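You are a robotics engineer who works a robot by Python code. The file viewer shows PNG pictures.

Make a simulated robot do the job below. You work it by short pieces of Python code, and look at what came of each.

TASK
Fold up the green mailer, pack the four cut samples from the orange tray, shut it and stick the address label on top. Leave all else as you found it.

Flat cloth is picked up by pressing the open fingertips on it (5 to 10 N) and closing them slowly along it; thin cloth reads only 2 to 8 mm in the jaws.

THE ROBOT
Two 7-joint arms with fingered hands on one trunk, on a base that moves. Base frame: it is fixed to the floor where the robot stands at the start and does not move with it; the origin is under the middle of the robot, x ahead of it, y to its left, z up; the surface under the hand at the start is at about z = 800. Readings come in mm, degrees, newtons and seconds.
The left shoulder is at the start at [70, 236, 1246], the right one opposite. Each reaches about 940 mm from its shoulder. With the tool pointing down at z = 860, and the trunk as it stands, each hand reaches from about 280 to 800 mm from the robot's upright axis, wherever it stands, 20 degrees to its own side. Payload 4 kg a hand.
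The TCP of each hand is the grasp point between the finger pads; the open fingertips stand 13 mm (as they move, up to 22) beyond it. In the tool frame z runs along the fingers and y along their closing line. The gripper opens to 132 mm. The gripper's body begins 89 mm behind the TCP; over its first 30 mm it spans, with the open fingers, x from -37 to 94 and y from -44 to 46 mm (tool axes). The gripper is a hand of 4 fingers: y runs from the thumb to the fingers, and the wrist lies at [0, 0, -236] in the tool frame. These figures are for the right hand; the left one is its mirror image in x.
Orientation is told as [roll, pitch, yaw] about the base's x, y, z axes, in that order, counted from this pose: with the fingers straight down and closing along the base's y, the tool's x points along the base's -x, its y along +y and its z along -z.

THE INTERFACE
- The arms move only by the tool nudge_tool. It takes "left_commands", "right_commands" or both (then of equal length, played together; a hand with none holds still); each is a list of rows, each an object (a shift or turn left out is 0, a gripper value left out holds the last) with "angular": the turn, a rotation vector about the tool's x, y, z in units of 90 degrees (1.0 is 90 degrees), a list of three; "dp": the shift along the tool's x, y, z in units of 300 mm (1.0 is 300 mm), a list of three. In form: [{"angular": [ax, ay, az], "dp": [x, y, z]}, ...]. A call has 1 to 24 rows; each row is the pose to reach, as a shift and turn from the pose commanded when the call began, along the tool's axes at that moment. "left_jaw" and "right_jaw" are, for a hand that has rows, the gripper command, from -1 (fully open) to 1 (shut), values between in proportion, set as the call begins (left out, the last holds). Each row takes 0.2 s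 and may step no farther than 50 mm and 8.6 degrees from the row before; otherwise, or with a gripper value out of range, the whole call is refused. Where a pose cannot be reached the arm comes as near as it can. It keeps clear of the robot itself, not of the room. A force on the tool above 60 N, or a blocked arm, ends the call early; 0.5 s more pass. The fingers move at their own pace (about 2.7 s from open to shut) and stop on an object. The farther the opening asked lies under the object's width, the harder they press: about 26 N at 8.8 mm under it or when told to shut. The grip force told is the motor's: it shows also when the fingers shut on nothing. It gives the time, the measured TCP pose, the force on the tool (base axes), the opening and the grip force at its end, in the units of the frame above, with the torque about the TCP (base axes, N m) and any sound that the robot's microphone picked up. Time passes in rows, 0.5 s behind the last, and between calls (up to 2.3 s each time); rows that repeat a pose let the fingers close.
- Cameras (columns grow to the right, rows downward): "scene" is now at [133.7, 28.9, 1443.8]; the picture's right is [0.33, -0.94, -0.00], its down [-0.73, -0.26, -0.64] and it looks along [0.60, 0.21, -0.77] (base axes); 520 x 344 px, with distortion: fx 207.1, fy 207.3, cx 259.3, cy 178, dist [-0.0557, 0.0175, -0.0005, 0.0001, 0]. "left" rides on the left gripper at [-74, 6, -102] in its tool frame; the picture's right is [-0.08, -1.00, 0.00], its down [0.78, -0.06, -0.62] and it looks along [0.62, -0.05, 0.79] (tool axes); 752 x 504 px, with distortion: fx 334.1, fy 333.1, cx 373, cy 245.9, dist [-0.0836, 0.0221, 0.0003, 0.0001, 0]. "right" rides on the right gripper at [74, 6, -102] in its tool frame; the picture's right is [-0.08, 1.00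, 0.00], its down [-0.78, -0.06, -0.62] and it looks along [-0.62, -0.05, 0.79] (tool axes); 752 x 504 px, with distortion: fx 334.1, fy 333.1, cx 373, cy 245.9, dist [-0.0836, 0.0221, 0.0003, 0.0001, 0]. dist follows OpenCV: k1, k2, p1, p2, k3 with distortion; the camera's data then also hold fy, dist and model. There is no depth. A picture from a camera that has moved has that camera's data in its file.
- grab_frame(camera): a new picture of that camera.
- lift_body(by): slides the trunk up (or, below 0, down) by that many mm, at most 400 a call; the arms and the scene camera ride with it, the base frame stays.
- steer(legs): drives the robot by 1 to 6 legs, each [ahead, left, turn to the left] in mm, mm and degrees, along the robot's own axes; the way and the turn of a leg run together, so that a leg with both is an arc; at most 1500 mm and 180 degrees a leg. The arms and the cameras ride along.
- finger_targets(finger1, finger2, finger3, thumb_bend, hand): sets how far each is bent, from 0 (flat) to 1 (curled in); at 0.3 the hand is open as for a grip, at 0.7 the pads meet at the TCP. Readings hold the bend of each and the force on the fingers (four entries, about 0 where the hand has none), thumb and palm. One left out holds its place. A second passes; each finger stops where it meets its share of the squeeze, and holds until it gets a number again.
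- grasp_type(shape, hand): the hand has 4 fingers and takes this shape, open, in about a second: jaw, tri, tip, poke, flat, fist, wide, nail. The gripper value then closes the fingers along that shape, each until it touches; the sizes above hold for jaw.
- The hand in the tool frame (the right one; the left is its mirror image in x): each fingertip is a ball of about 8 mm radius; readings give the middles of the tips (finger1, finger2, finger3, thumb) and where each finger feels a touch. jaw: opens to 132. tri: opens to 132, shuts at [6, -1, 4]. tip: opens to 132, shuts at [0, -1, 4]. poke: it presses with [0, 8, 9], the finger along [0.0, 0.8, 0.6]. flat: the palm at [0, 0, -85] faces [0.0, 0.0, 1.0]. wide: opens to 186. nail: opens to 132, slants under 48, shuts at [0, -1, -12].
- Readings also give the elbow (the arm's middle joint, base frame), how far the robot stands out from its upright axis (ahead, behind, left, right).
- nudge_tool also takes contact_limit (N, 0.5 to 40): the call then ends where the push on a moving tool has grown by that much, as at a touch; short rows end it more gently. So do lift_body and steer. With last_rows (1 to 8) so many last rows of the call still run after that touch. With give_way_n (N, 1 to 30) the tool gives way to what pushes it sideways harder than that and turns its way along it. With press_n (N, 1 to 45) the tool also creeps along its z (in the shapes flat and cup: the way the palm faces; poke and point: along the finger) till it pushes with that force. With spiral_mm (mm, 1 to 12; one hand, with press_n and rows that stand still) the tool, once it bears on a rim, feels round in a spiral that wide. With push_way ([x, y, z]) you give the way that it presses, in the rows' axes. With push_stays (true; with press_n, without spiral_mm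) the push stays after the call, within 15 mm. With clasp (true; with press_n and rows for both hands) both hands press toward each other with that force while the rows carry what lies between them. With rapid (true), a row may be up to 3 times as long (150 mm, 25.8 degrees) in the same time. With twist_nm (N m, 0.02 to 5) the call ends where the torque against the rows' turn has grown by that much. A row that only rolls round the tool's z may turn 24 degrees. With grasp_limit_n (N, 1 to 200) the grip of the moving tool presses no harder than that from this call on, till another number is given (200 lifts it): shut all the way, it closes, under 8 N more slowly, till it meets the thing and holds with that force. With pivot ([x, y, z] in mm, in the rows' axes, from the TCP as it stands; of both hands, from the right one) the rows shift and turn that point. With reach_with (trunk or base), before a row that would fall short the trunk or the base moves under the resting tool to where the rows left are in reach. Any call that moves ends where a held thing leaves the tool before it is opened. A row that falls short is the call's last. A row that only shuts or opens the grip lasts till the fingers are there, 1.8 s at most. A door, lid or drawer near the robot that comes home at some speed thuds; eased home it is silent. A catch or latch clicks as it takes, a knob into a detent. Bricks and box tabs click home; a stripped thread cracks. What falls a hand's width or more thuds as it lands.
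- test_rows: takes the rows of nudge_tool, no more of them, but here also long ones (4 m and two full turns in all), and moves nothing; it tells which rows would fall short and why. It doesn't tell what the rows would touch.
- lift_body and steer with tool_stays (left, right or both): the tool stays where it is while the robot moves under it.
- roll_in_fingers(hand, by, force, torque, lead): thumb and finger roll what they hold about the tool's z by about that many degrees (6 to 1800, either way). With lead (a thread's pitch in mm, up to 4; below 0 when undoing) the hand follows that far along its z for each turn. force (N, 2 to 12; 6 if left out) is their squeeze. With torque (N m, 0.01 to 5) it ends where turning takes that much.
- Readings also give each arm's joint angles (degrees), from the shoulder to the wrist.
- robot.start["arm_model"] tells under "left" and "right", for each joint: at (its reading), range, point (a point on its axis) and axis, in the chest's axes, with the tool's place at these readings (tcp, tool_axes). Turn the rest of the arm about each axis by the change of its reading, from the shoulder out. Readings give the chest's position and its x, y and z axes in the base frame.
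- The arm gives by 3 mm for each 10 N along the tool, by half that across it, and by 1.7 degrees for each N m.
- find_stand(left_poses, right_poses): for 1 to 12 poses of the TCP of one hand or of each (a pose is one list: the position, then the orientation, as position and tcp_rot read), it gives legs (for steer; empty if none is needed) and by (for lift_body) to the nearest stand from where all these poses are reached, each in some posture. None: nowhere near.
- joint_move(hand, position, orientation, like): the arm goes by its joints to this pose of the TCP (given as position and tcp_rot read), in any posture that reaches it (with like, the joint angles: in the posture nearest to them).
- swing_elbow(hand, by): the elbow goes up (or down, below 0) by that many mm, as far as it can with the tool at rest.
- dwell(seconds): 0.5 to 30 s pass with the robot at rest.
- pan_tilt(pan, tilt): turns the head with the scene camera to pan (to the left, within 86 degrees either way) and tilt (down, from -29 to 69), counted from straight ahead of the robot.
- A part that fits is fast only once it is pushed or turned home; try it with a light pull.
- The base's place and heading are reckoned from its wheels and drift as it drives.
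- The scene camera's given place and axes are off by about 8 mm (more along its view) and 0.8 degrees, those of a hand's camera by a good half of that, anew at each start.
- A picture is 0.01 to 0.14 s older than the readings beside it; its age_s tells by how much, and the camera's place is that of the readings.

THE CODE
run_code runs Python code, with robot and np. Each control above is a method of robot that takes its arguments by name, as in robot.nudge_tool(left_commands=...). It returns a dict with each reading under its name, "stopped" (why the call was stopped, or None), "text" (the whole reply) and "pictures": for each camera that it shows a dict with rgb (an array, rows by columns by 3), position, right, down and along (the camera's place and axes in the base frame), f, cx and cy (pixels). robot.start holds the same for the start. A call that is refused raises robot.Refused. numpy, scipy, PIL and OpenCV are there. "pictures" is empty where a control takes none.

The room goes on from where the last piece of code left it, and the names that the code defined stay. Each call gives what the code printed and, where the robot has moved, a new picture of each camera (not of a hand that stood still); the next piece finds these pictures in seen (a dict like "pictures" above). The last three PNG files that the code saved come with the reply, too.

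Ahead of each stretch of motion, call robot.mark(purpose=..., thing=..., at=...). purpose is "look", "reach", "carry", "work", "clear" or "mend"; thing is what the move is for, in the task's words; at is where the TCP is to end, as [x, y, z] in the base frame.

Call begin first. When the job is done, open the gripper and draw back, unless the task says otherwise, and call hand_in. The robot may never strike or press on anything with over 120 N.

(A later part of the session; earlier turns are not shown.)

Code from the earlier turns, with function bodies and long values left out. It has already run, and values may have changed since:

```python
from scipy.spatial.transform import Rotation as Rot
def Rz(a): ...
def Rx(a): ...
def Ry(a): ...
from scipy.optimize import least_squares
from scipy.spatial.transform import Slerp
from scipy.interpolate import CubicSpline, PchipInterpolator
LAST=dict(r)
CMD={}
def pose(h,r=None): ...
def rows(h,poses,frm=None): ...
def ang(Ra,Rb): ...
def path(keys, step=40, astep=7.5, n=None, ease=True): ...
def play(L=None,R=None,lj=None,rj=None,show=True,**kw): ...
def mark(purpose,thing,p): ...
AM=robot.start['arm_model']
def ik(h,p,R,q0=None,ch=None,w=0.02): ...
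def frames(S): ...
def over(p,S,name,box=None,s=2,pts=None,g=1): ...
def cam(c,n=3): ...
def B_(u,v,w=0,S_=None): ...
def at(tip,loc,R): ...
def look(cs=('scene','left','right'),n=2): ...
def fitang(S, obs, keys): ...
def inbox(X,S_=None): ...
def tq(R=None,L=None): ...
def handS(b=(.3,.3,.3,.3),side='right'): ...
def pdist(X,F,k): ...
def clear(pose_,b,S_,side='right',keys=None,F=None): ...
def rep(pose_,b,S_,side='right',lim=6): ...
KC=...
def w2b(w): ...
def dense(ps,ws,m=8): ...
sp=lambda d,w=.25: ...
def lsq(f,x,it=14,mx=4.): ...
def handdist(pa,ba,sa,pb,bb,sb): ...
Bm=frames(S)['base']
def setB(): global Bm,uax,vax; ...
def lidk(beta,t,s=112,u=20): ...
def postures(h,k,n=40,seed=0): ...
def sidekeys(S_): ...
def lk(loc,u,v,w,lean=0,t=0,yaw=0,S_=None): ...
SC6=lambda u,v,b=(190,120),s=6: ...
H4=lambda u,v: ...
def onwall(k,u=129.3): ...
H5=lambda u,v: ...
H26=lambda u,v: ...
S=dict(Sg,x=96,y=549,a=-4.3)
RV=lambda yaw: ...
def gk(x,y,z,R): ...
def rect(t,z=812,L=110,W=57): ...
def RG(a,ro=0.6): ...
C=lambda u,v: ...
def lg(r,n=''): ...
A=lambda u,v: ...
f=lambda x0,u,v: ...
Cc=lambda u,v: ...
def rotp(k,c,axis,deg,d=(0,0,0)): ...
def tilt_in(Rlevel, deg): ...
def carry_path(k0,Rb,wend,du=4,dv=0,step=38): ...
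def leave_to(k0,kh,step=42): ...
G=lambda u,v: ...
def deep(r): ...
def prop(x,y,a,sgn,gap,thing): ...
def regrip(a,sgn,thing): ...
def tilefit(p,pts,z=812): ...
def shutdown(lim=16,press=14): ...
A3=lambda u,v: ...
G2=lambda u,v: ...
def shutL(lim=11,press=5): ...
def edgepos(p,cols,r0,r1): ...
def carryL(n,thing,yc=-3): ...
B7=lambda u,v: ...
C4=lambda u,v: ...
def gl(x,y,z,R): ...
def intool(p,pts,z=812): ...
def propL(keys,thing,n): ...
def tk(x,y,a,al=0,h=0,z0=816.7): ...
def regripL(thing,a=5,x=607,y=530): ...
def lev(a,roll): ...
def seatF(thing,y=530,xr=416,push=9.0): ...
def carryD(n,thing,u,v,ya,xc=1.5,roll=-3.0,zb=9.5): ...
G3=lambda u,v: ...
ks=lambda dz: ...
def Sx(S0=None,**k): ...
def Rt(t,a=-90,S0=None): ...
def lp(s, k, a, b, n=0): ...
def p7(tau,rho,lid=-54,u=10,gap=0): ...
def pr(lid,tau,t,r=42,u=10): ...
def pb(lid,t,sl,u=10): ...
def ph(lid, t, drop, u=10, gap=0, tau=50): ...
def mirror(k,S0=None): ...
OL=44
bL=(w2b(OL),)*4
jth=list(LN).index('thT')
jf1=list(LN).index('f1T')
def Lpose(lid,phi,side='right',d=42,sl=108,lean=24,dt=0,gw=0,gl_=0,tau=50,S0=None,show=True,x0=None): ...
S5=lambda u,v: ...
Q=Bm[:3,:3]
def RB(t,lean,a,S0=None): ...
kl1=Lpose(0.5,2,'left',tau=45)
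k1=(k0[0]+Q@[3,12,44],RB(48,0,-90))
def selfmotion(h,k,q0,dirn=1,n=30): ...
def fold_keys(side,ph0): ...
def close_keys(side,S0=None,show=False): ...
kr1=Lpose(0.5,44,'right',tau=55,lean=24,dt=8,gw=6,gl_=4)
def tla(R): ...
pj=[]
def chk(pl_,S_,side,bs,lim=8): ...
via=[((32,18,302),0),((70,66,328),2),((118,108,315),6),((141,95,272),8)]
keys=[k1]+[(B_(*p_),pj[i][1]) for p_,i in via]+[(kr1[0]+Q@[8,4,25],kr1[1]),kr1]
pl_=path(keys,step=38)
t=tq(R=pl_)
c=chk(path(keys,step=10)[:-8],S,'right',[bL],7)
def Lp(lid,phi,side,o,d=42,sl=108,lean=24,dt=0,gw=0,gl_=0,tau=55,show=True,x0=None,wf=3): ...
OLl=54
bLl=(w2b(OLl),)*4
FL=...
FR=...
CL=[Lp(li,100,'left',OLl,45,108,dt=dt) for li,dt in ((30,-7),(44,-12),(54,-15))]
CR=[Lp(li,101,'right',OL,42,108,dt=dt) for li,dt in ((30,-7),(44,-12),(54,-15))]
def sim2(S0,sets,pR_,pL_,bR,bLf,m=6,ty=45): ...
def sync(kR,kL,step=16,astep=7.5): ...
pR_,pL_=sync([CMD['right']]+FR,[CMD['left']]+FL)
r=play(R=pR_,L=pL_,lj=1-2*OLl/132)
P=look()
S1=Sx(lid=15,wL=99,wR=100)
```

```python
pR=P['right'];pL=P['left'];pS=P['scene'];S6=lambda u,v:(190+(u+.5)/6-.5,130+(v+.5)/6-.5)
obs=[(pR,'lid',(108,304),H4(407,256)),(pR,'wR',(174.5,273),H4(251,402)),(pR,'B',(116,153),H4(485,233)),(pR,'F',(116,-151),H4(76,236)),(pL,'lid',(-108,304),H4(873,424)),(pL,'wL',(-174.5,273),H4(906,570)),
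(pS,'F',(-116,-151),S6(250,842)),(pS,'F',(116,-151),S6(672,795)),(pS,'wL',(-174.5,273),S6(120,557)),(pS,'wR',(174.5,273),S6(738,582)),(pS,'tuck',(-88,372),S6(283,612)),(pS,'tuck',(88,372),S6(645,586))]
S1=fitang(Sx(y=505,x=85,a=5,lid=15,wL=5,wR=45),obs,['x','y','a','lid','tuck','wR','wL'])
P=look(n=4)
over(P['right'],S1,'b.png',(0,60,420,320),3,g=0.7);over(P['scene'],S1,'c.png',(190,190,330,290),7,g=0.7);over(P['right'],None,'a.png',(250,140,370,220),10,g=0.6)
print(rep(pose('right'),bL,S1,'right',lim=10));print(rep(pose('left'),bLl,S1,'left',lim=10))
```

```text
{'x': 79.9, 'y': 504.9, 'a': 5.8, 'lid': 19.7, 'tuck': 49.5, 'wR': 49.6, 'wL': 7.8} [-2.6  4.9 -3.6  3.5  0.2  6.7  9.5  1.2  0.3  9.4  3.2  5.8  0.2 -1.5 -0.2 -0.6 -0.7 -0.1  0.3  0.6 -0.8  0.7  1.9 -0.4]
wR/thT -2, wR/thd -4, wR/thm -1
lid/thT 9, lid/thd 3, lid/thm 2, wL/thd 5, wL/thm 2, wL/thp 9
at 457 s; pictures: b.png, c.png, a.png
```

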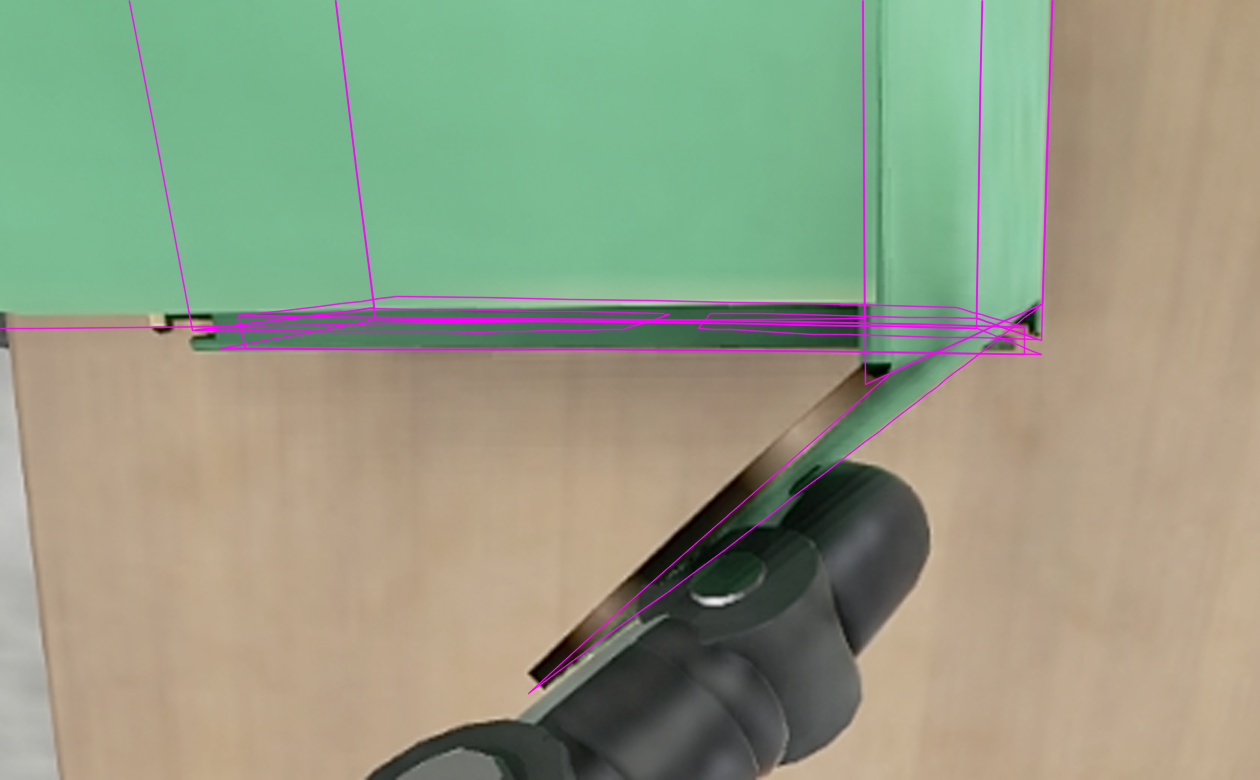

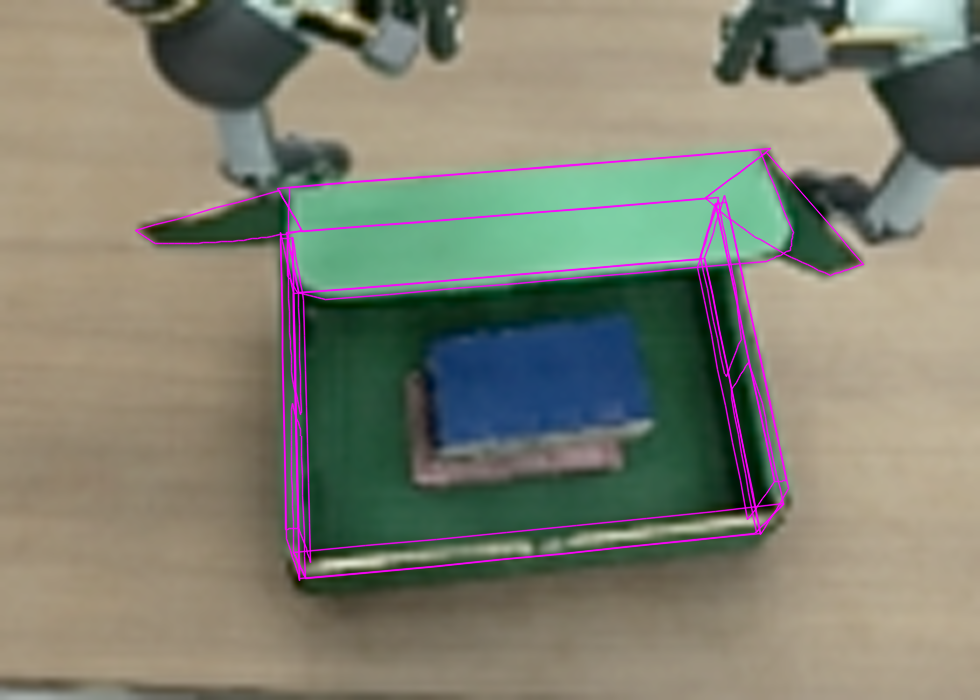

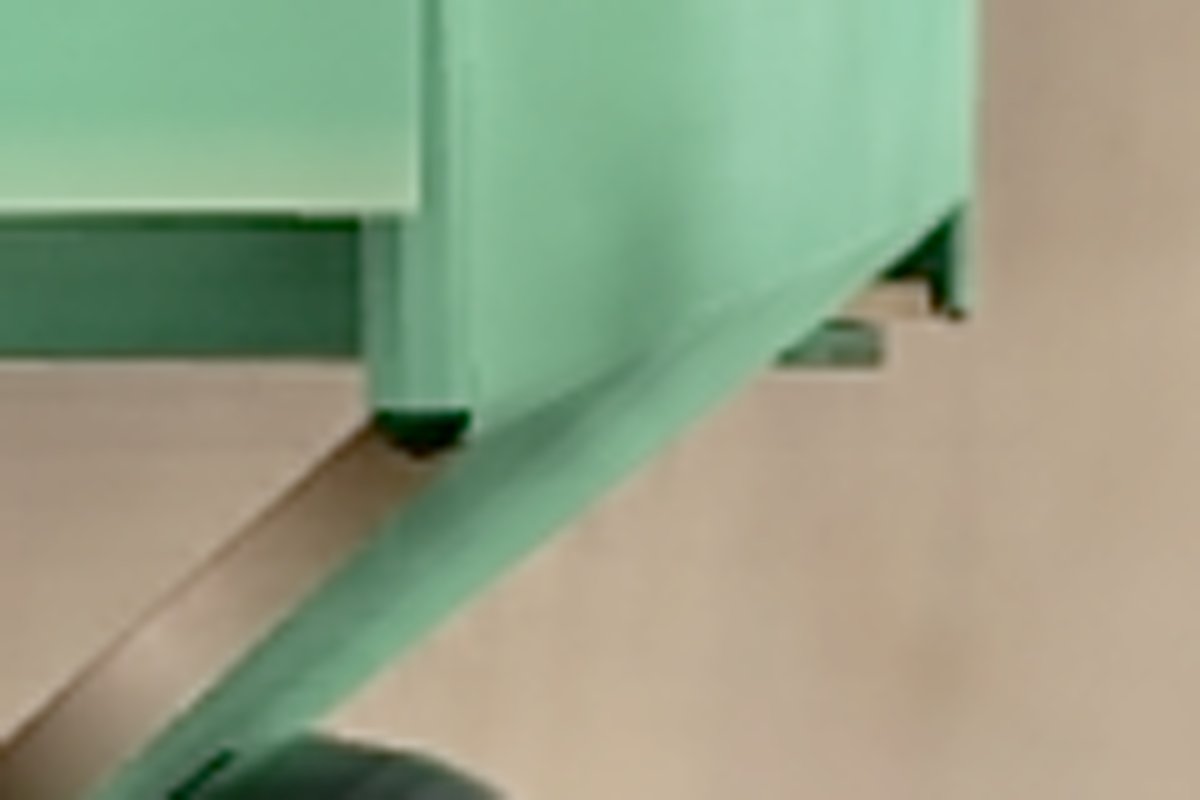

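```python
S.update(x=79.5,y=503,a=5.6,B=90,lid=19,tuck=52,wR=47,wL=6);setB();Q=Bm[:3,:3]
def wingpinch(lid,phi,gam_=35,delta=0,d=42,sl=88,back=0):
    s=Sx(lid=lid,wR=phi);F=frames(s)['wR'];ed,es,en=F[:3,0],F[:3,1],F[:3,2];g=np.radians(gam_)
    z=-np.cos(g)*ed-np.sin(g)*es;y=-en;R=np.c_[np.cross(y,z),y,z]@Rx(delta)
    k=at(lp(s,'wR',108+d,153+sl,0),[0,-1,5],R);k=(k[0]-back*R[:,2],R)
    return mirror(k,s)
b0=(.7,)*4
for gam_ in (30,40):
  print(gam_)
  for phi,dl in ((0,-8),(35,0),(70,8),(105,15)):
    for sg_ in (1,-1):
      k=wingpinch(-1,phi,gam_,sg_*dl);s=Sx(lid=-1,wL=phi)
      print(phi,sg_*dl,(Q.T@k[1][:,2]).round(2),rep(k,b0,s,'left',lim=12).replace('wL/','w/') if sg_==1 else '')
```

```text
30
0 -8 [ 0.9  0.1 -0.5] w/f1T -1, w/f1d 5, w/f2T -1, w/f2d 5, w/f3T -1, w/f3d 5, w/thT -1, w/thd 6
0 8 [ 0.9 -0.1 -0.5] 
35 0 [ 0.7  0.5 -0.5] w/f1T -1, w/f1d 5, w/f2T -1, w/f2d 5, w/f3T -1, w/f3d 5, w/thT -0, w/thd 6
35 0 [ 0.7  0.5 -0.5] 
70 8 [ 0.4  0.8 -0.5] w/f1T -1, w/f1d 6, w/f2T -1, w/f2d 6, w/f3T -1, w/f3d 6, w/thT -1, w/thd 5
70 -8 [ 0.2  0.8 -0.5] 
105 15 [ 0.   0.9 -0.5] w/f1T -1, w/f1d 6, w/f2T -1, w/f2d 6, w/f3T -1, w/f3d 6, w/thT -1, w/thd 4
105 -15 [-0.5  0.7 -0.5] 
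40
0 -8 [ 0.8  0.1 -0.6] w/f1T -1, w/f1d 5, w/f2T -1, w/f2d 5, w/f3T -1, w/f3d 5, w/thT -1, w/thd 6
0 8 [ 0.8 -0.1 -0.6] 
35 0 [ 0.6  0.4 -0.7] w/f1T -1, w/f1d 5, w/f2T -1, w/f2d 5, w/f3T -1, w/f3d 5, w/thT -0, w/thd 6
35 0 [ 0.6  0.4 -0.7] 
70 8 [ 0.4  0.7 -0.7] w/f1T -1, w/f1d 6, w/f2T -1, w/f2d 6, w/f3T -1, w/f3d 6, w/thT -1, w/thd 5
70 -8 [ 0.1  0.8 -0.7] 
105 15 [ 0.1  0.8 -0.6] w/f1T -1, w/f1d 6, w/f2T -1, w/f2d 6, w/f3T -1, w/f3d 6, w/thT -1, w/thd 4
105 -15 [-0.4  0.6 -0.6]
at 457 s; pictures: none, as the robot has not moved
```

```python
GA=42
kr1=Lp(-1,47,'right',OL,42,108,dt=6,gw=5,gl_=0,tau=52)
kpp=wingpinch(-1,4,GA,-8,back=52);kp=wingpinch(-1,4,GA,-8)
FW=[wingpinch(-1,ph,GA,dl) for ph,dl in ((20,-5),(40,0),(62,6),(85,11),(106,15))]
kl=CMD['left'];print(inbox(kl[0],S).round(),inbox(kpp[0],S).round(),ang(kl[1],kpp[1]),inbox(CMD['right'][0],S).round(),inbox(kr1[0],S).round())
sl=Slerp([0,1],Rot.from_matrix([kl[1],kpp[1]]));sR=Slerp([0,1],Rot.from_matrix([CMD['right'][1],kr1[1]]))
kLs=[kl,(B_(-112,135,212),sl(.2).as_matrix()),(B_(-170,140,222),sl(.55).as_matrix()),(B_(-205,108,215),sl(.9).as_matrix()),kpp]
k0=CMD['right'];kRs=[k0,(k0[0]+0.25*(kr1[0]-k0[0])+Q@[6,0,0],sR(.25).as_matrix()),(k0[0]+0.65*(kr1[0]-k0[0])+Q@[4,0,0],sR(.65).as_matrix()),(k0[0]+0.92*(kr1[0]-k0[0]),sR(.92).as_matrix()),kr1]
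pR_,pL_=sync(kRs,kLs,step=28)
for a_,b_ in zip(pR_,pL_):
    li=19
    while li>-1 and min(clear(a_,bL,Sx(lid=li-1),'right',keys=['lid','wR'])[0][k].min() for k in ('lid','wR'))>-1: li-=1
    print(li,inbox(b_[0],S).round(),rep(b_,bLl,Sx(lid=li),'left',lim=8),'|',rep(a_,bL,Sx(lid=li),'right',lim=2))
print(tq(R=pR_,L=pL_))
print(robot.test_rows(left_commands=rows('left',pL_[1::2]+[kpp,kp]+FW))['text'][:250])
CR=[Lp(li,101,'right',OL,42,108,dt=dt,tau=52,show=False) for li,dt in ((2,0),(30,-7),(44,-12),(54,-15))]
print(robot.test_rows(right_commands=rows('right',[kr1]+CR))['text'][:250])
```

```text
right -1 47 [-48.  22.   5.] f1 u 93 s 133 n -10 tcp [130.  83. 198.] | lid/f1T 0, lid/f1d 1, tuck/f1d 5, wR/thT 6, wR/thd 6
[-68.  95. 186.] [-191.   68.  202.] 51.38743815570764 [131.  62. 184.] [130.  83. 198.]
17 [-85. 118. 199.]  | wR/thd 0, wR/thm 2
12 [-104.  133.  209.]  | wR/thT 1, wR/thd -1, wR/thm 1
8 [-126.  136.  216.]  | wR/thT 1, wR/thd -1, wR/thm 1
4 [-152.  139.  220.]  | wR/thT 1, wR/thd -0, wR/thm 2
1 [-172.  140.  222.]  | wR/thT 1, wR/thd 0
-1 [-190.  132.  220.]  | lid/f1T -0, lid/f1d 1, wR/thT 1, wR/thd 0
-1 [-203.  114.  217.]  | lid/f1T 0, lid/f1d 2
-1 [-203.   95.  211.]  | lid/f1T 0, lid/f1d 2
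-1 [-191.   68.  202.]  | lid/f1T 0, lid/f1d 1
every row is in reach
every row is in reach
left fingertips at the last pose, as now bent (base frame): [[736.0, -198.0, 978.0], [744.0, -211.0, 962.0], [750.0, -225.0, 945.0], [811.0, -191.0, 974.0]]
every row is in reach
right fingertips at the last pose, as now bent (base frame): [[952.0, -211.0, 955.0], [969.0, -195.0, 954.0], [985.0, -179.0, 953.0], [996.0, -226.0, 909.0]]
at 457 s; pictures: scene
```

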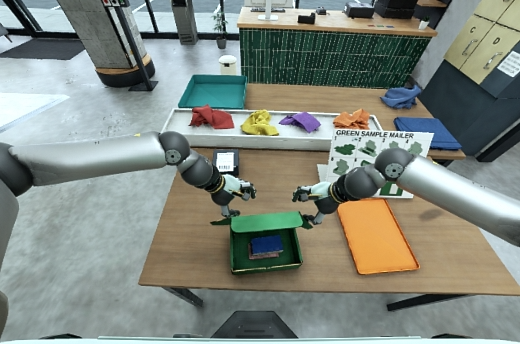

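```python
mark('mend','left lid wing of the green mailer',kpp[0])
r=play(R=pR_,L=pL_);print(r.get('right_touch'),r.get('left_touch'))
P=look();S1=Sx(lid=-1,wL=4)
over(P['right'],S1,'b.png',None,1.4,g=0.8);over(P['scene'],S1,'c.png',(180,150,340,290),6);over(P['left'],S1,'a.png',None,1.4,g=0.8)
```

```text
t 459.8 stopped: None
   left joints allow a turn about the tool's z of [310.0, -30.0]
   right joints allow a turn about the tool's z of [80.0, -270.0]
  left [-118.   552.7 1004.1] z [ 70.  25. -67.] y [-26.  96.   8.] F [ 0.6 -0.4 -0.5] M [-1.  0.  2.] w 54.0 g 0.1 ff [0.0, 0.0, 0.0, 0.1, 0.0, 0.0] q [ 62.  74. -90. 119. -29.   6. 140.]
  right [ 202.6  598.4 1002.9] z [-39.   2. -92.] y [-69.  66.  30.] F [-0.6 -0.6  0.5] M [ 0.  0. -1.] w 44.8 g 0.0 ff [0.0, 0.0, 0.0, 0.1, 0.0, 0.0] q [ 68.  49. -75. 103. -72.  -1.  92.]
None None
at 460 s; pictures: scene, right, left, b.png, c.png, a.png
```

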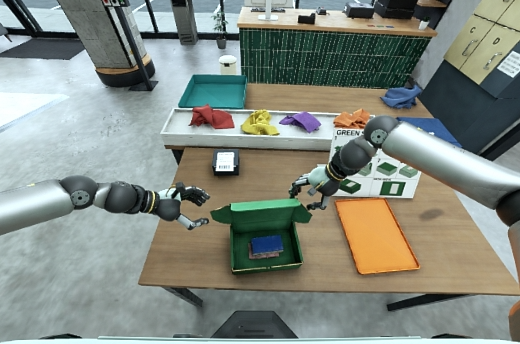

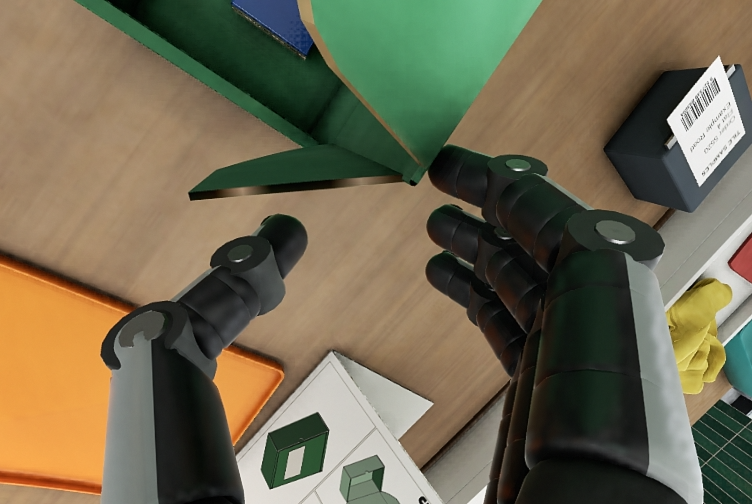

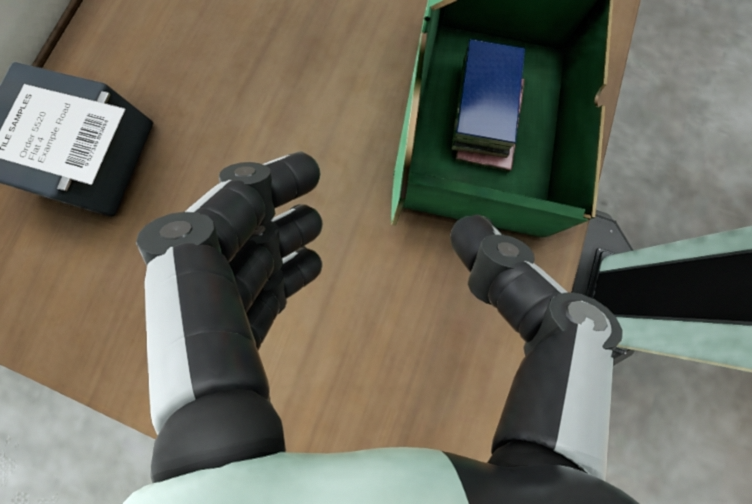

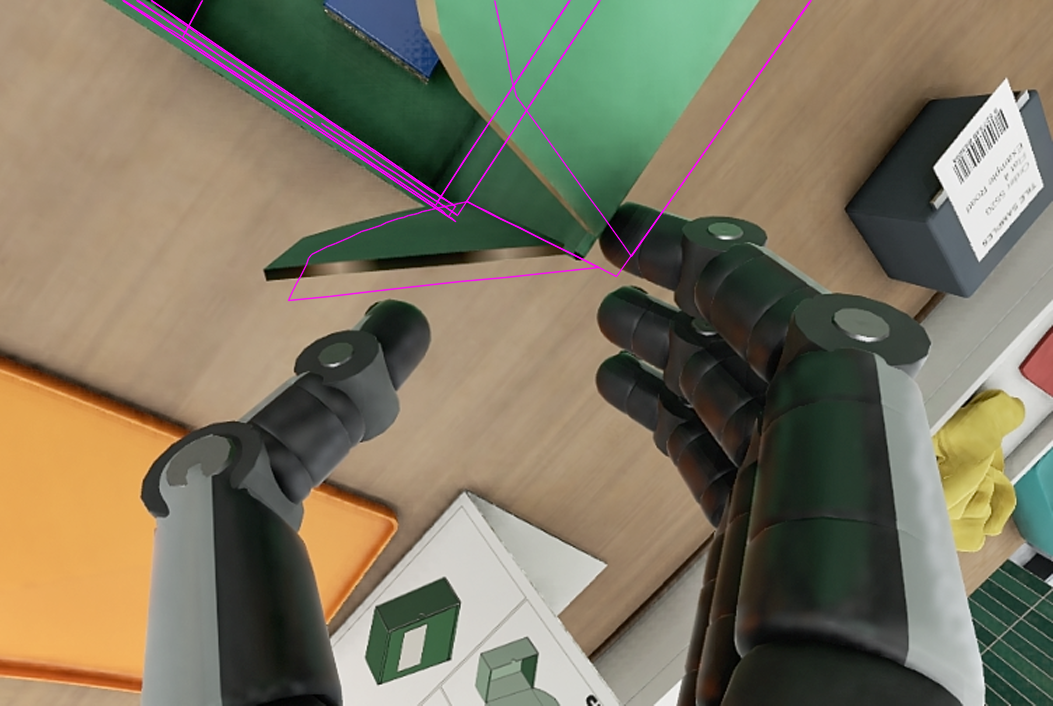

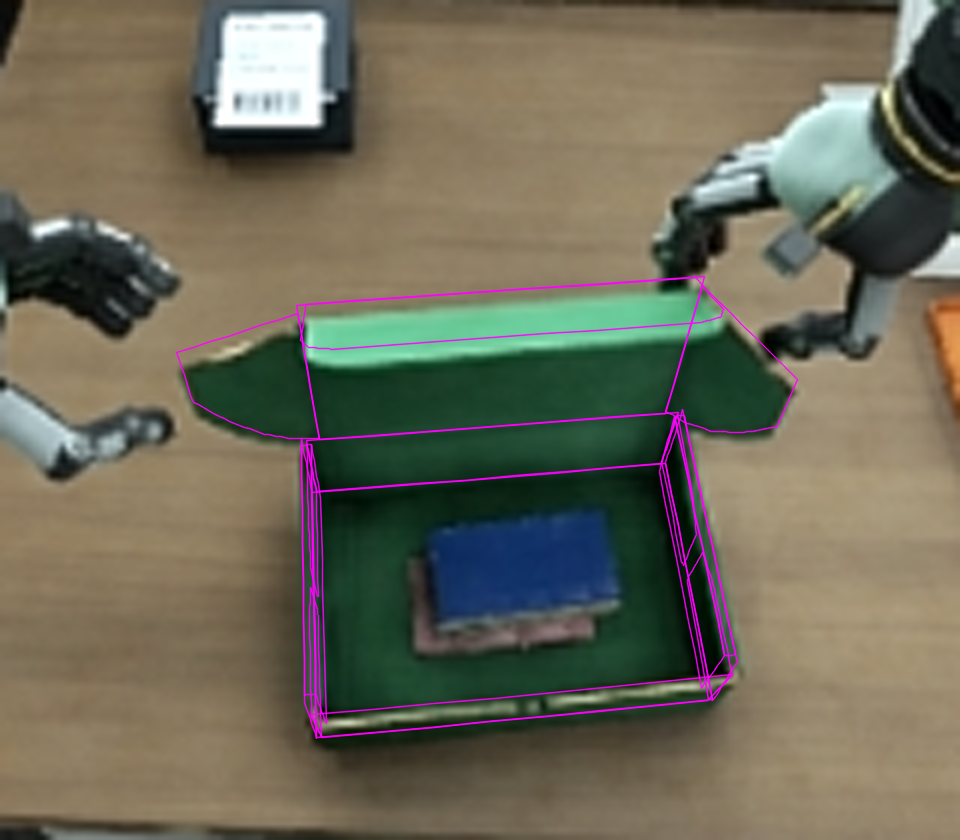

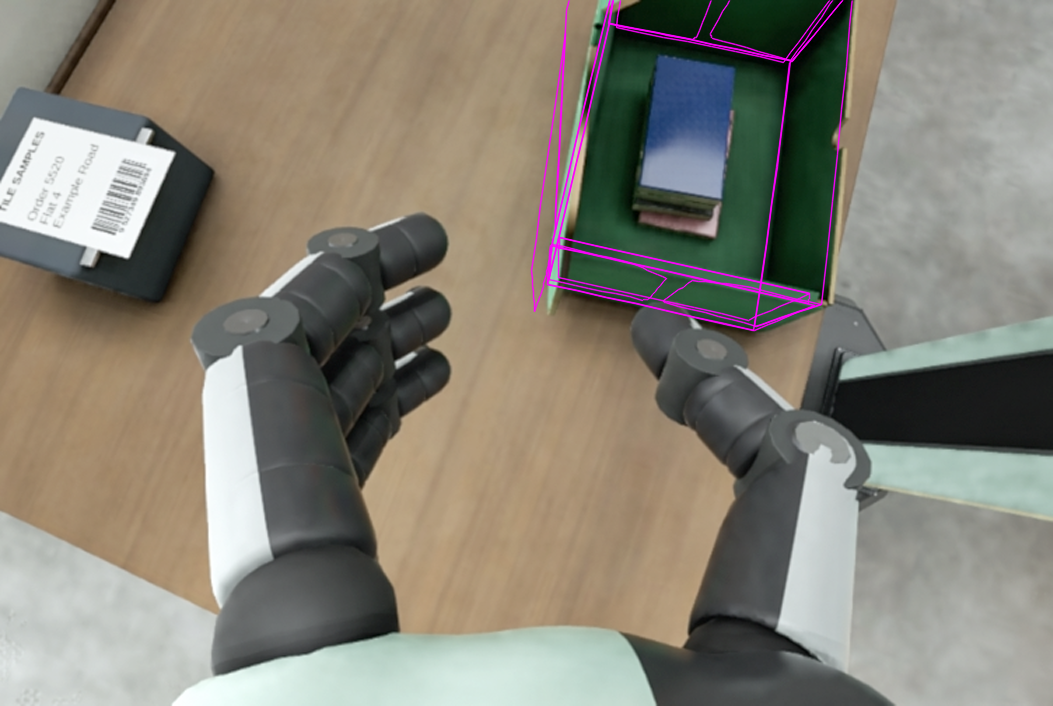

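```python
pR=P['right'];pL=P['left'];pS=P['scene'];S6=lambda u,v:(180+(u+.5)/6-.5,150+(v+.5)/6-.5)
Plab2=cam('left',4);PlabR=cam('right',4)
obs=[(pR,'lid',(108,304),H4(581,259)),(pR,'wR',(174.5,273),H4(266,275)),(pL,'wL',(-174.5,273),H4(552,312)),(pL,'F',(-116,-151),H4(831,304)),
(pS,'F',(-116,-151),S6(312,727)),(pS,'F',(116,-151),S6(737,682)),(pS,'wL',(-174.5,273),S6(181,366)),(pS,'wR',(174.5,273),S6(796,388)),(pS,'tuck',(-88,372),S6(340,367)),(pS,'tuck',(88,372),S6(690,340)),(pS,'lid',(-108,304),S6(301,319)),(pS,'lid',(108,304),S6(705,290))]
S1=fitang(Sx(lid=3,wL=5,wR=45),obs,['x','y','a','lid','tuck','wR','wL'])
S.update({k:S1[k] for k in('x','y','a','lid','tuck','wR','wL')});setB();Q=Bm[:3,:3]
li=S['lid'];kp=wingpinch(li,S['wL'],GA,-8)
FW=[wingpinch(li-dl_,ph,GA,dl) for ph,dl,dl_ in ((20,-5,0),(40,0,.5),(62,6,1),(85,11,1.5),(106,15,1.5))]
pa=path([CMD['left'],kp],n=4);pf=path([kp]+FW)
print([rep(k,bLl,S,'left',lim=6) for k in pa],len(pf),tq(L=pa+pf))
```

```text
{'x': 79.4, 'y': 499.8, 'a': 6.9, 'lid': 1.9, 'tuck': 48.4, 'wR': 48.3, 'wL': 0.5} [  7.8 -10.1  -0.7   0.3   4.1 -20.8  -0.5  -0.4   0.3  -0.3  -0.4  -1.1  -1.6   0.2  -0.1   0.8  -1.7   0.7   2.1  -0.6  -1.5   1.3  -0.2  -0.1]
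['', '', '', ''] 13 every row is in reach
at 460 s; pictures: scene
```

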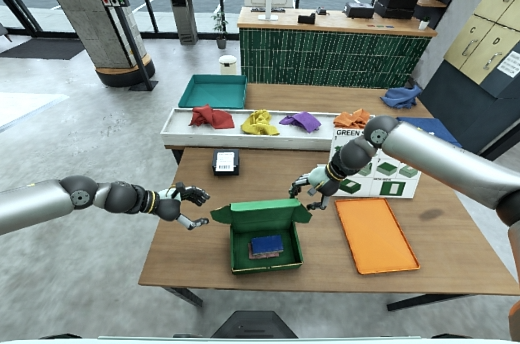

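```python
S.update(x=79.5,y=503,a=5.6,lid=3.5,wL=3.5,wR=47,tuck=52);setB()
PP={c:cam(c) for c in ('scene','left','right')}
over(PP['scene'],S,'s.png',s=3)
over(PP['left'],S,'l.png',s=2)
over(PP['right'],S,'r.png',s=2)
```

```text
at 460 s; pictures: s.png, l.png, r.png
```

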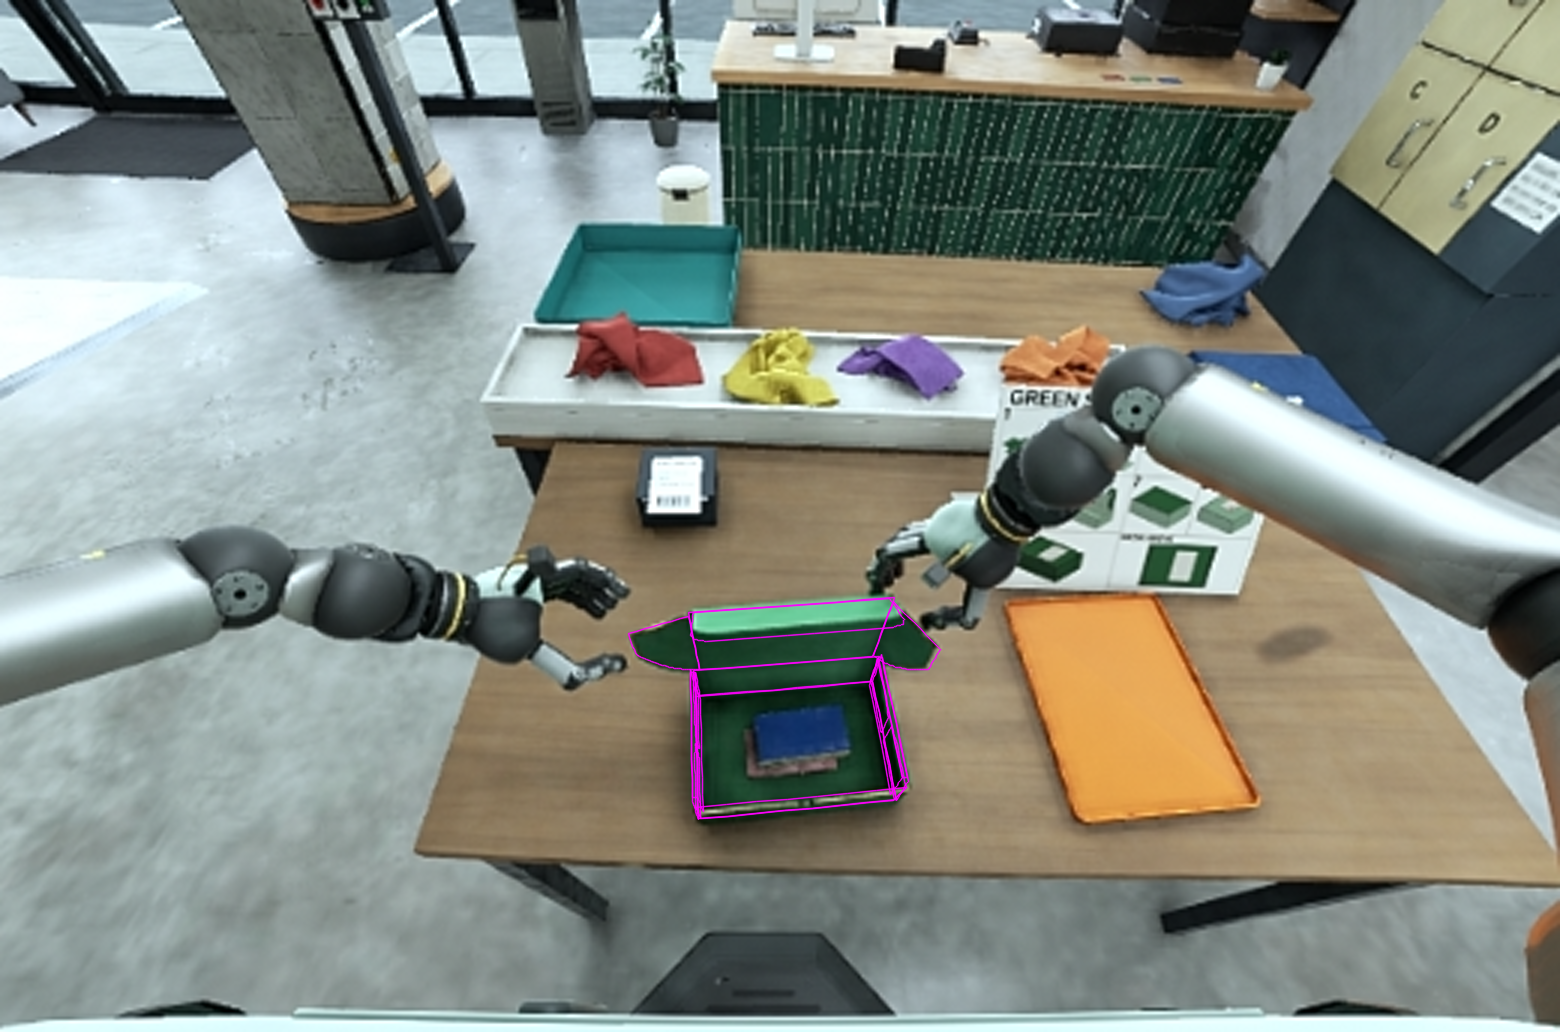

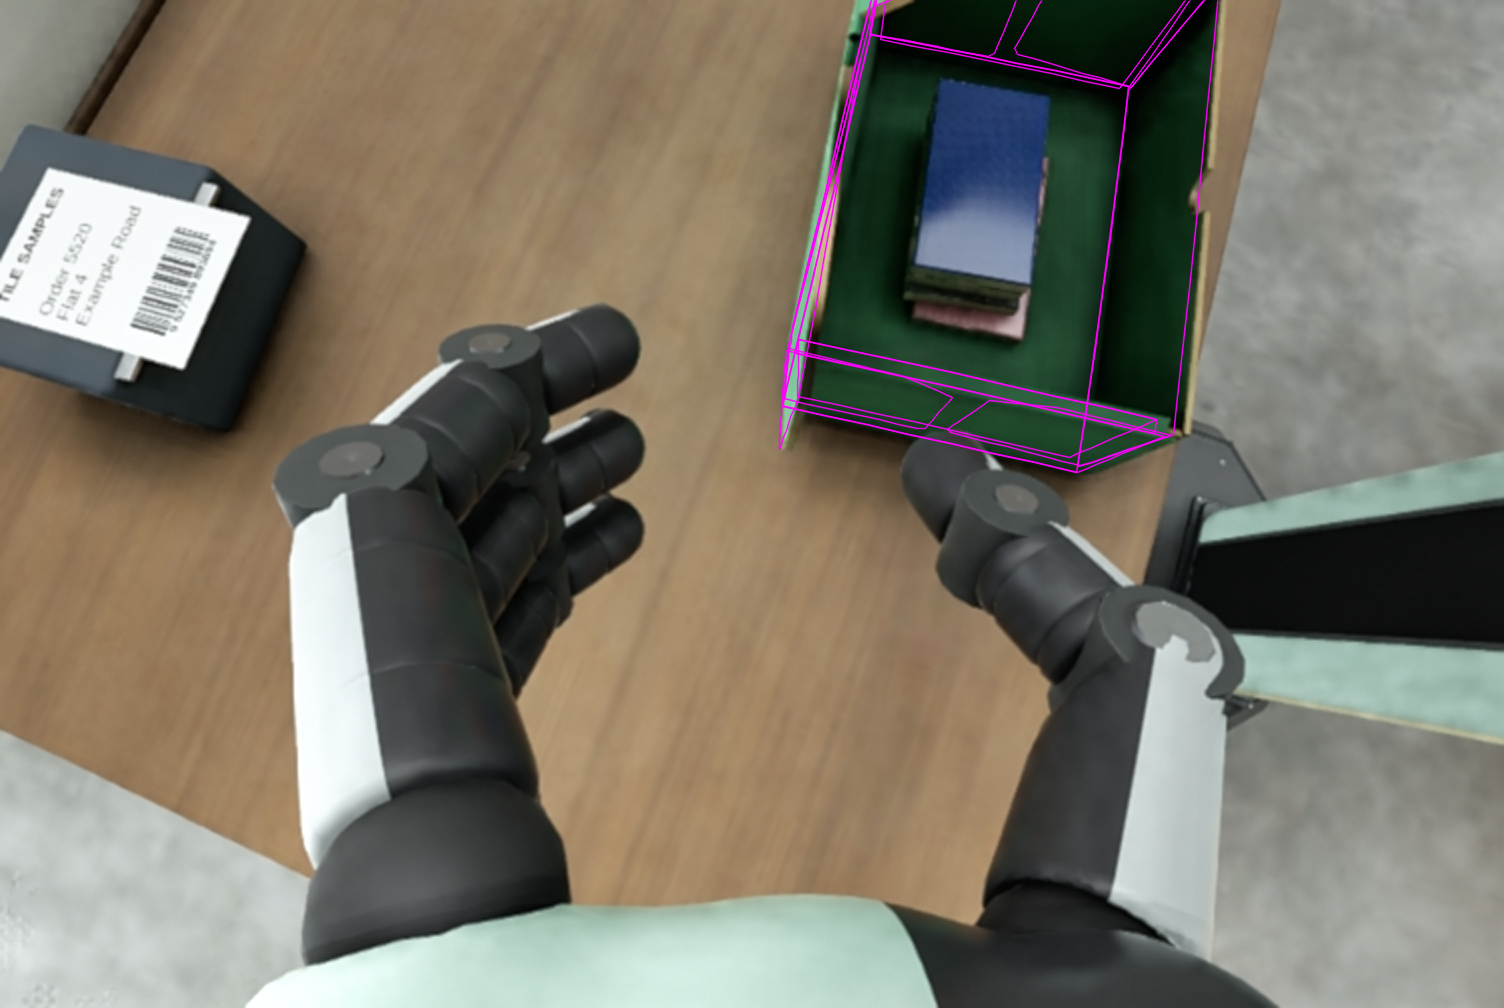

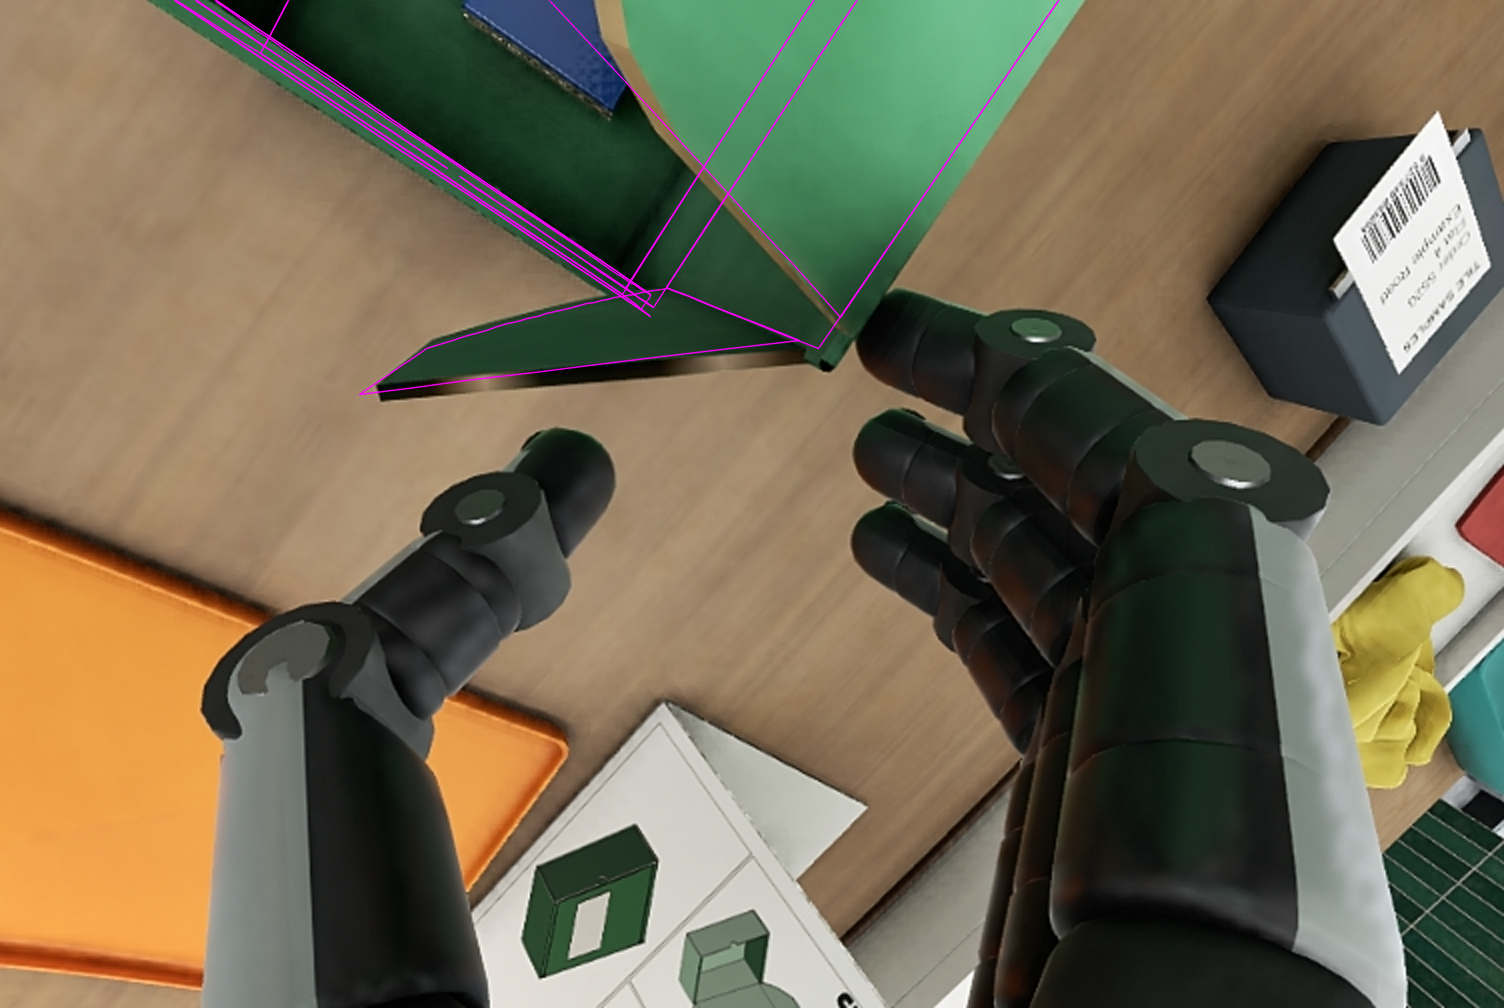

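```python
Q=Bm[:3,:3]
print(GA, CMD['left'][0], CMD['right'][0])
print('left now',inbox(CMD['left'][0]).round(1),(Q.T@CMD['left'][1]).round(2))
print('right now',inbox(CMD['right'][0]).round(1),(Q.T@CMD['right'][1]).round(2))
print(np.array(AM['left']['range']).tolist(), LAST['left_joint angles'], LAST['right_joint angles'])
for ga in (42,50):
  kp=wingpinch(3.5,3.5,ga,-8)
  keys=[CMD['left'],kp]+[wingpinch(3.5,p,ga,-8) for p in (25,50,75,97)]+[wingpinch(l,97,ga,-8) for l in (12,20,28,36)]
  q=None
  for k,nm in zip(keys,['now','kp',25,50,75,97,'l12','l20','l28','l36']):
    q,e=ik('left',*k,q0=q)
    s=Sx(lid=float(nm[1:]) if str(nm)[0]=='l' else 3.5,wL=97 if str(nm)[0]=='l' else (nm if not isinstance(nm,str) else 3.5))
    print(nm,k[0].round(),'wrist',(k[0]-236*k[1][:,2]).round(),q.round(),round(e,1),rep(k,(.69,)*4,s,'left',lim=5))
  pl=path(keys,step=45,astep=8.4,ease=False)
  print(len(pl),tq(L=pl))
print(LAST.get('reach_out'),[k for k in LAST.keys()])
```

```text
42 [-117.6  551.9 1005. ] [ 200.8  598.8 1001.4]
left now [-191.4   67.9  201.5] [[-0.7 -0.2  0.7]
 [-0.1  1.   0.2]
 [-0.7  0.1 -0.7]]
right now [130.   83.5 197.9] [[-0.7 -0.6 -0.4]
 [-0.7  0.7  0.1]
 [ 0.2  0.3 -0.9]]
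[[-66.0, 170.0], [-23.0, 147.0], [-147.0, 147.0], [2.0, 144.0], [-84.0, 84.0], [-115.0, 115.0], [-172.0, 172.0]] [61.9, 73.6, -89.7, 118.8, -28.7, 6.5, 140.1] [67.9, 49.2, -75.0, 103.4, -72.4, -1.1, 91.5]
now [-118.  552. 1005.] wrist [-284.  493. 1162.] [ 43.  72. -67. 118. -36.   6. 138.] 0.0 
kp [-80. 558. 970.] wrist [-246.  489. 1124.] [ 27.  63. -53. 116. -37.  -3. 128.] 0.0 wL/f1T 1, wL/f2T 1, wL/f3T 1, wL/thT 1
25 [-75. 542. 969.] wrist [-207.  416. 1119.] [ -4.  54. -27. 127. -32. -27. 130.] 0.0 wL/f1T 1, wL/f2T 1, wL/f3T 1, wL/thT 1
50 [-62. 527. 968.] wrist [-132.  356. 1115.] [-15.  40. -36. 134.  10. -50. 106.] 0.0 wL/f1T 1, wL/f2T 1, wL/f3T 1, wL/thT 1
75 [-44. 519. 968.] wrist [ -39.  333. 1113.] [-23.   3. -43. 129.  60. -40.  52.] 0.0 wL/f1T 1, wL/f2T 1, wL/f3T 1, wL/thT 1
97 [-26. 519. 967.] wrist [  45.  348. 1113.] [-22. -17. -45. 117.  75. -21.  50.] 0.0 wL/f1T 1, wL/f2T 1, wL/f3T 1, wL/thT 1
l12 [-25. 507. 959.] wrist [  48.  316. 1077.] [-26. -11. -47. 115.  69. -12.  63.] 0.0 wL/f1T 1, wL/f2T 1, wL/f3T 1, wL/thT 1
l20 [-24. 496. 949.] wrist [  50.  291. 1039.] [-28.  -7. -48. 110.  65.  -2.  73.] 0.0 wL/f1T 1, wL/f2T 1, wL/f3T 1, wL/thT 1
l28 [-23. 487. 938.] wrist [ 52. 271. 997.] [-29.  -5. -48. 104.  63.   8.  83.] 0.0 wL/f1T 1, wL/f2T 1, wL/f3T 1, wL/thT 1
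l36 [-22. 480. 926.] wrist [ 53. 258. 954.] [-28.  -6. -47.  95.  63.  20.  92.] 0.0 wL/f1T 1, wL/f2T 1, wL/f3T 1, wL/thT 1
17 left hand would fall short: row 13 (row 13: the arm would meet the robot's body; short by 3.0 mm and 5.0 degrees; another posture of the arm reaches the last pose; with r
now [-118.  552. 1005.] wrist [-284.  493. 1162.] [ 43.  72. -67. 118. -36.   6. 138.] 0.0 
kp [-80. 558. 971.] wrist [-222.  491. 1147.] [ 30.  60. -51. 118. -47. -12. 133.] 0.0 wL/f1T 1, wL/f2T 1, wL/f3T 1, wL/thT 1
25 [-75. 542. 970.] wrist [-186.  427. 1143.] [  1.  47. -23. 128. -50. -37. 138.] 0.0 wL/f1T 1, wL/f2T 1, wL/f3T 1, wL/thT 1
50 [-62. 527. 969.] wrist [-118.  374. 1139.] [-13.  34. -29. 134.  -7. -63. 113.] 0.0 wL/f1T 1, wL/f2T 1, wL/f3T 1, wL/thT 1
75 [-44. 520. 968.] wrist [ -35.  355. 1137.] [  70.   31. -132.  130.   45.  -94.  163.] 0.1 wL/f1T 1, wL/f2T 1, wL/f3T 1, wL/thT 1
97 [-26. 520. 968.] wrist [  39.  370. 1138.] [  66.   19. -124.  121.   50. -114.  172.] 0.1 tuck/cam -0, wL/f1T 1, wL/f2T 1, wL/f3T 1, wL/thT 1
l12 [-25. 507. 960.] wrist [  43.  334. 1104.] [  76.    7. -144.  117.   71. -115.  172.] 30.0 tuck/cam -0, wL/f1T 1, wL/f2T 1, wL/f3T 1, wL/thT 1
l20 [-24. 497. 950.] wrist [  46.  305. 1069.] [  75.    3. -147.  112.   73. -115.  172.] 63.6 tuck/cam -0, wL/f1T 1, wL/f2T 1, wL/f3T 1, wL/thT 1
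l28 [-23. 487. 939.] wrist [  48.  281. 1029.] [  71.   -0. -147.  105.   71. -115.  172.] 97.9 tuck/cam -0, wL/f1T 1, wL/f2T 1, wL/f3T 1, wL/thT 1
l36 [-23. 480. 927.] wrist [ 50. 263. 986.] [  67.   -3. -147.   95.   70. -115.  172.] 130.7 tuck/cam -0, wL/f1T 1, wL/f2T 1, wL/f3T 1, wL/thT 1
17 left hand would fall short: row 14, 15, 16, 17 (row 14: joint 6, 7 at its end (1 is at the shoulder); short by 14.0 mm and 8.0 degrees; another posture of the arm reaches
None ['stopped', 'text', 'time', 'left_position', 'left_tcp_rot', 'left_wrist_force', 'left_moment', 'left_gripper_width', 'left_gripper_force', 'left_shape', 'left_bend', 'left_finger forces', 'left_fingertips', 'left_joint angles', 'left_elbow', 'right_position', 'right_tcp_rot', 'right_wrist_force', 'right_moment', 'right_gripper_width', 'right_gripper_force', 'right_shape', 'right_bend', 'right_finger forces', 'right_fingertips', 'right_joint angles', 'right_elbow', 'trunk travel left (down, up)', 'robot x, y, heading', 'stands out', 'chest position', 'chest axes', 'head pan, tilt', 'pictures', "right joints allow a turn about the tool's z of", "left joints allow a turn about the tool's z of", 'stopped in row 8 (left hand)', 'left_touch', 'stopped in row 3 (left hand)', 'left_mean force', 'left_still pressing with', 'right_mean force', 'right_touch', 'right hand out of reach, approached as far as the arm can', 'stopped in row 8 (right hand)', 'stopped in row 2 (right hand)', 'right_still pressing with', 'stopped in row 14 (right hand)', 'stopped in row 4 (right hand)', 'stopped in row 5 (left hand)', 'stopped in row 3 (right hand)', 'heard', 'stopped in row 6 (right hand)', 'stopped in row 18 (right hand)']
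at 460 s; pictures: scene
```

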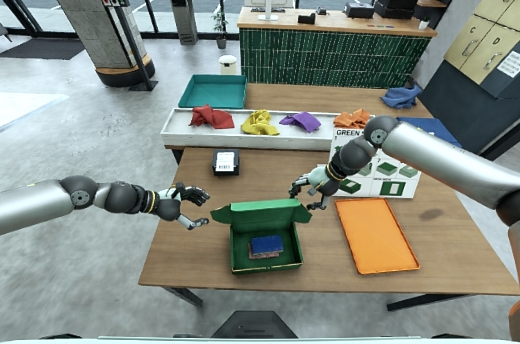

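```python
def tqf(R=None,L=None):
    a={}
    if L:a['left_commands']=rows('left',L[:24])
    if R:a['right_commands']=rows('right',R[:24])
    return robot.test_rows(**a)['text'].split('\n')[0][:420]
for ga,de,ph in ((42,0,99),(40,0,99),(38,0,99),(42,4,99),(38,-4,99)):
  kp=wingpinch(3.5,3.5,ga,-4)
  keys=[CMD['left'],kp]+[wingpinch(3.5,p,ga,-4+(de+4)*p/ph) for p in (25,50,75,ph)]+[wingpinch(l,ph,ga,de) for l in (12,20,28,40)]
  pl=path(keys,step=45,astep=8.0,ease=False)
  print(ga,de,ph,len(pl),tqf(L=pl))
print(LAST['stands out'],LAST['trunk travel left (down, up)'])
for l,p in ((3.5,50),(3.5,65),(3.5,80),(3.5,99),(15,99),(28,99),(40,99)):
    k=Lp(l,p,'right',44,d=42,sl=108,gl_=2)
```

```text
42 0 99 18 every row is in reach
40 0 99 18 every row is in reach
38 0 99 18 every row is in reach
42 4 99 18 every row is in reach
38 -4 99 19 every row is in reach
[577.0, 288.0, 631.0, 555.0] [-862.0, 78.0]
right 3.5 50 [-53.  24.  -0.] f1 u 92 s 131 n -11 tcp [128.  72. 195.] | lid/f1T 2, lid/f1d 4, wR/thT 1, wR/thd 2
right 3.5 65 [-62.  24.  -0.] f1 u 90 s 128 n -11 tcp [124.  66. 193.] | lid/f1T 2, lid/f1d 5, wR/thT 1, wR/thd 2
right 3.5 80 [-70.  24.  -0.] f1 u 87 s 125 n -11 tcp [118.  62. 192.] | lid/f1T 2, lid/f1d 5, wR/thT 1, wR/thd 3
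right 3.5 99 [-75.  24.   0.] f1 u 77 s 123 n -12 tcp [107.  59. 190.] | lid/f1T 2, lid/f1d 5, wR/thT 1, wR/thd 4
right 15 99 [-75.  24.   0.] f1 u 77 s 123 n -12 tcp [107.  37. 184.] | lid/f1T 2, lid/f1d 5, wR/thT 1, wR/thd 4
right 28 99 [-75.  24.   0.] f1 u 77 s 123 n -12 tcp [107.  13. 172.] | lid/f1T 2, lid/f1d 5, wR/thT 1, wR/thd 4
right 40 99 [-75.  24.   0.] f1 u 77 s 123 n -12 tcp [107.  -6. 157.] | lid/f1T 2, lid/f1d 5, wR/thT 1, wR/thd 4
at 460 s; pictures: scene
```

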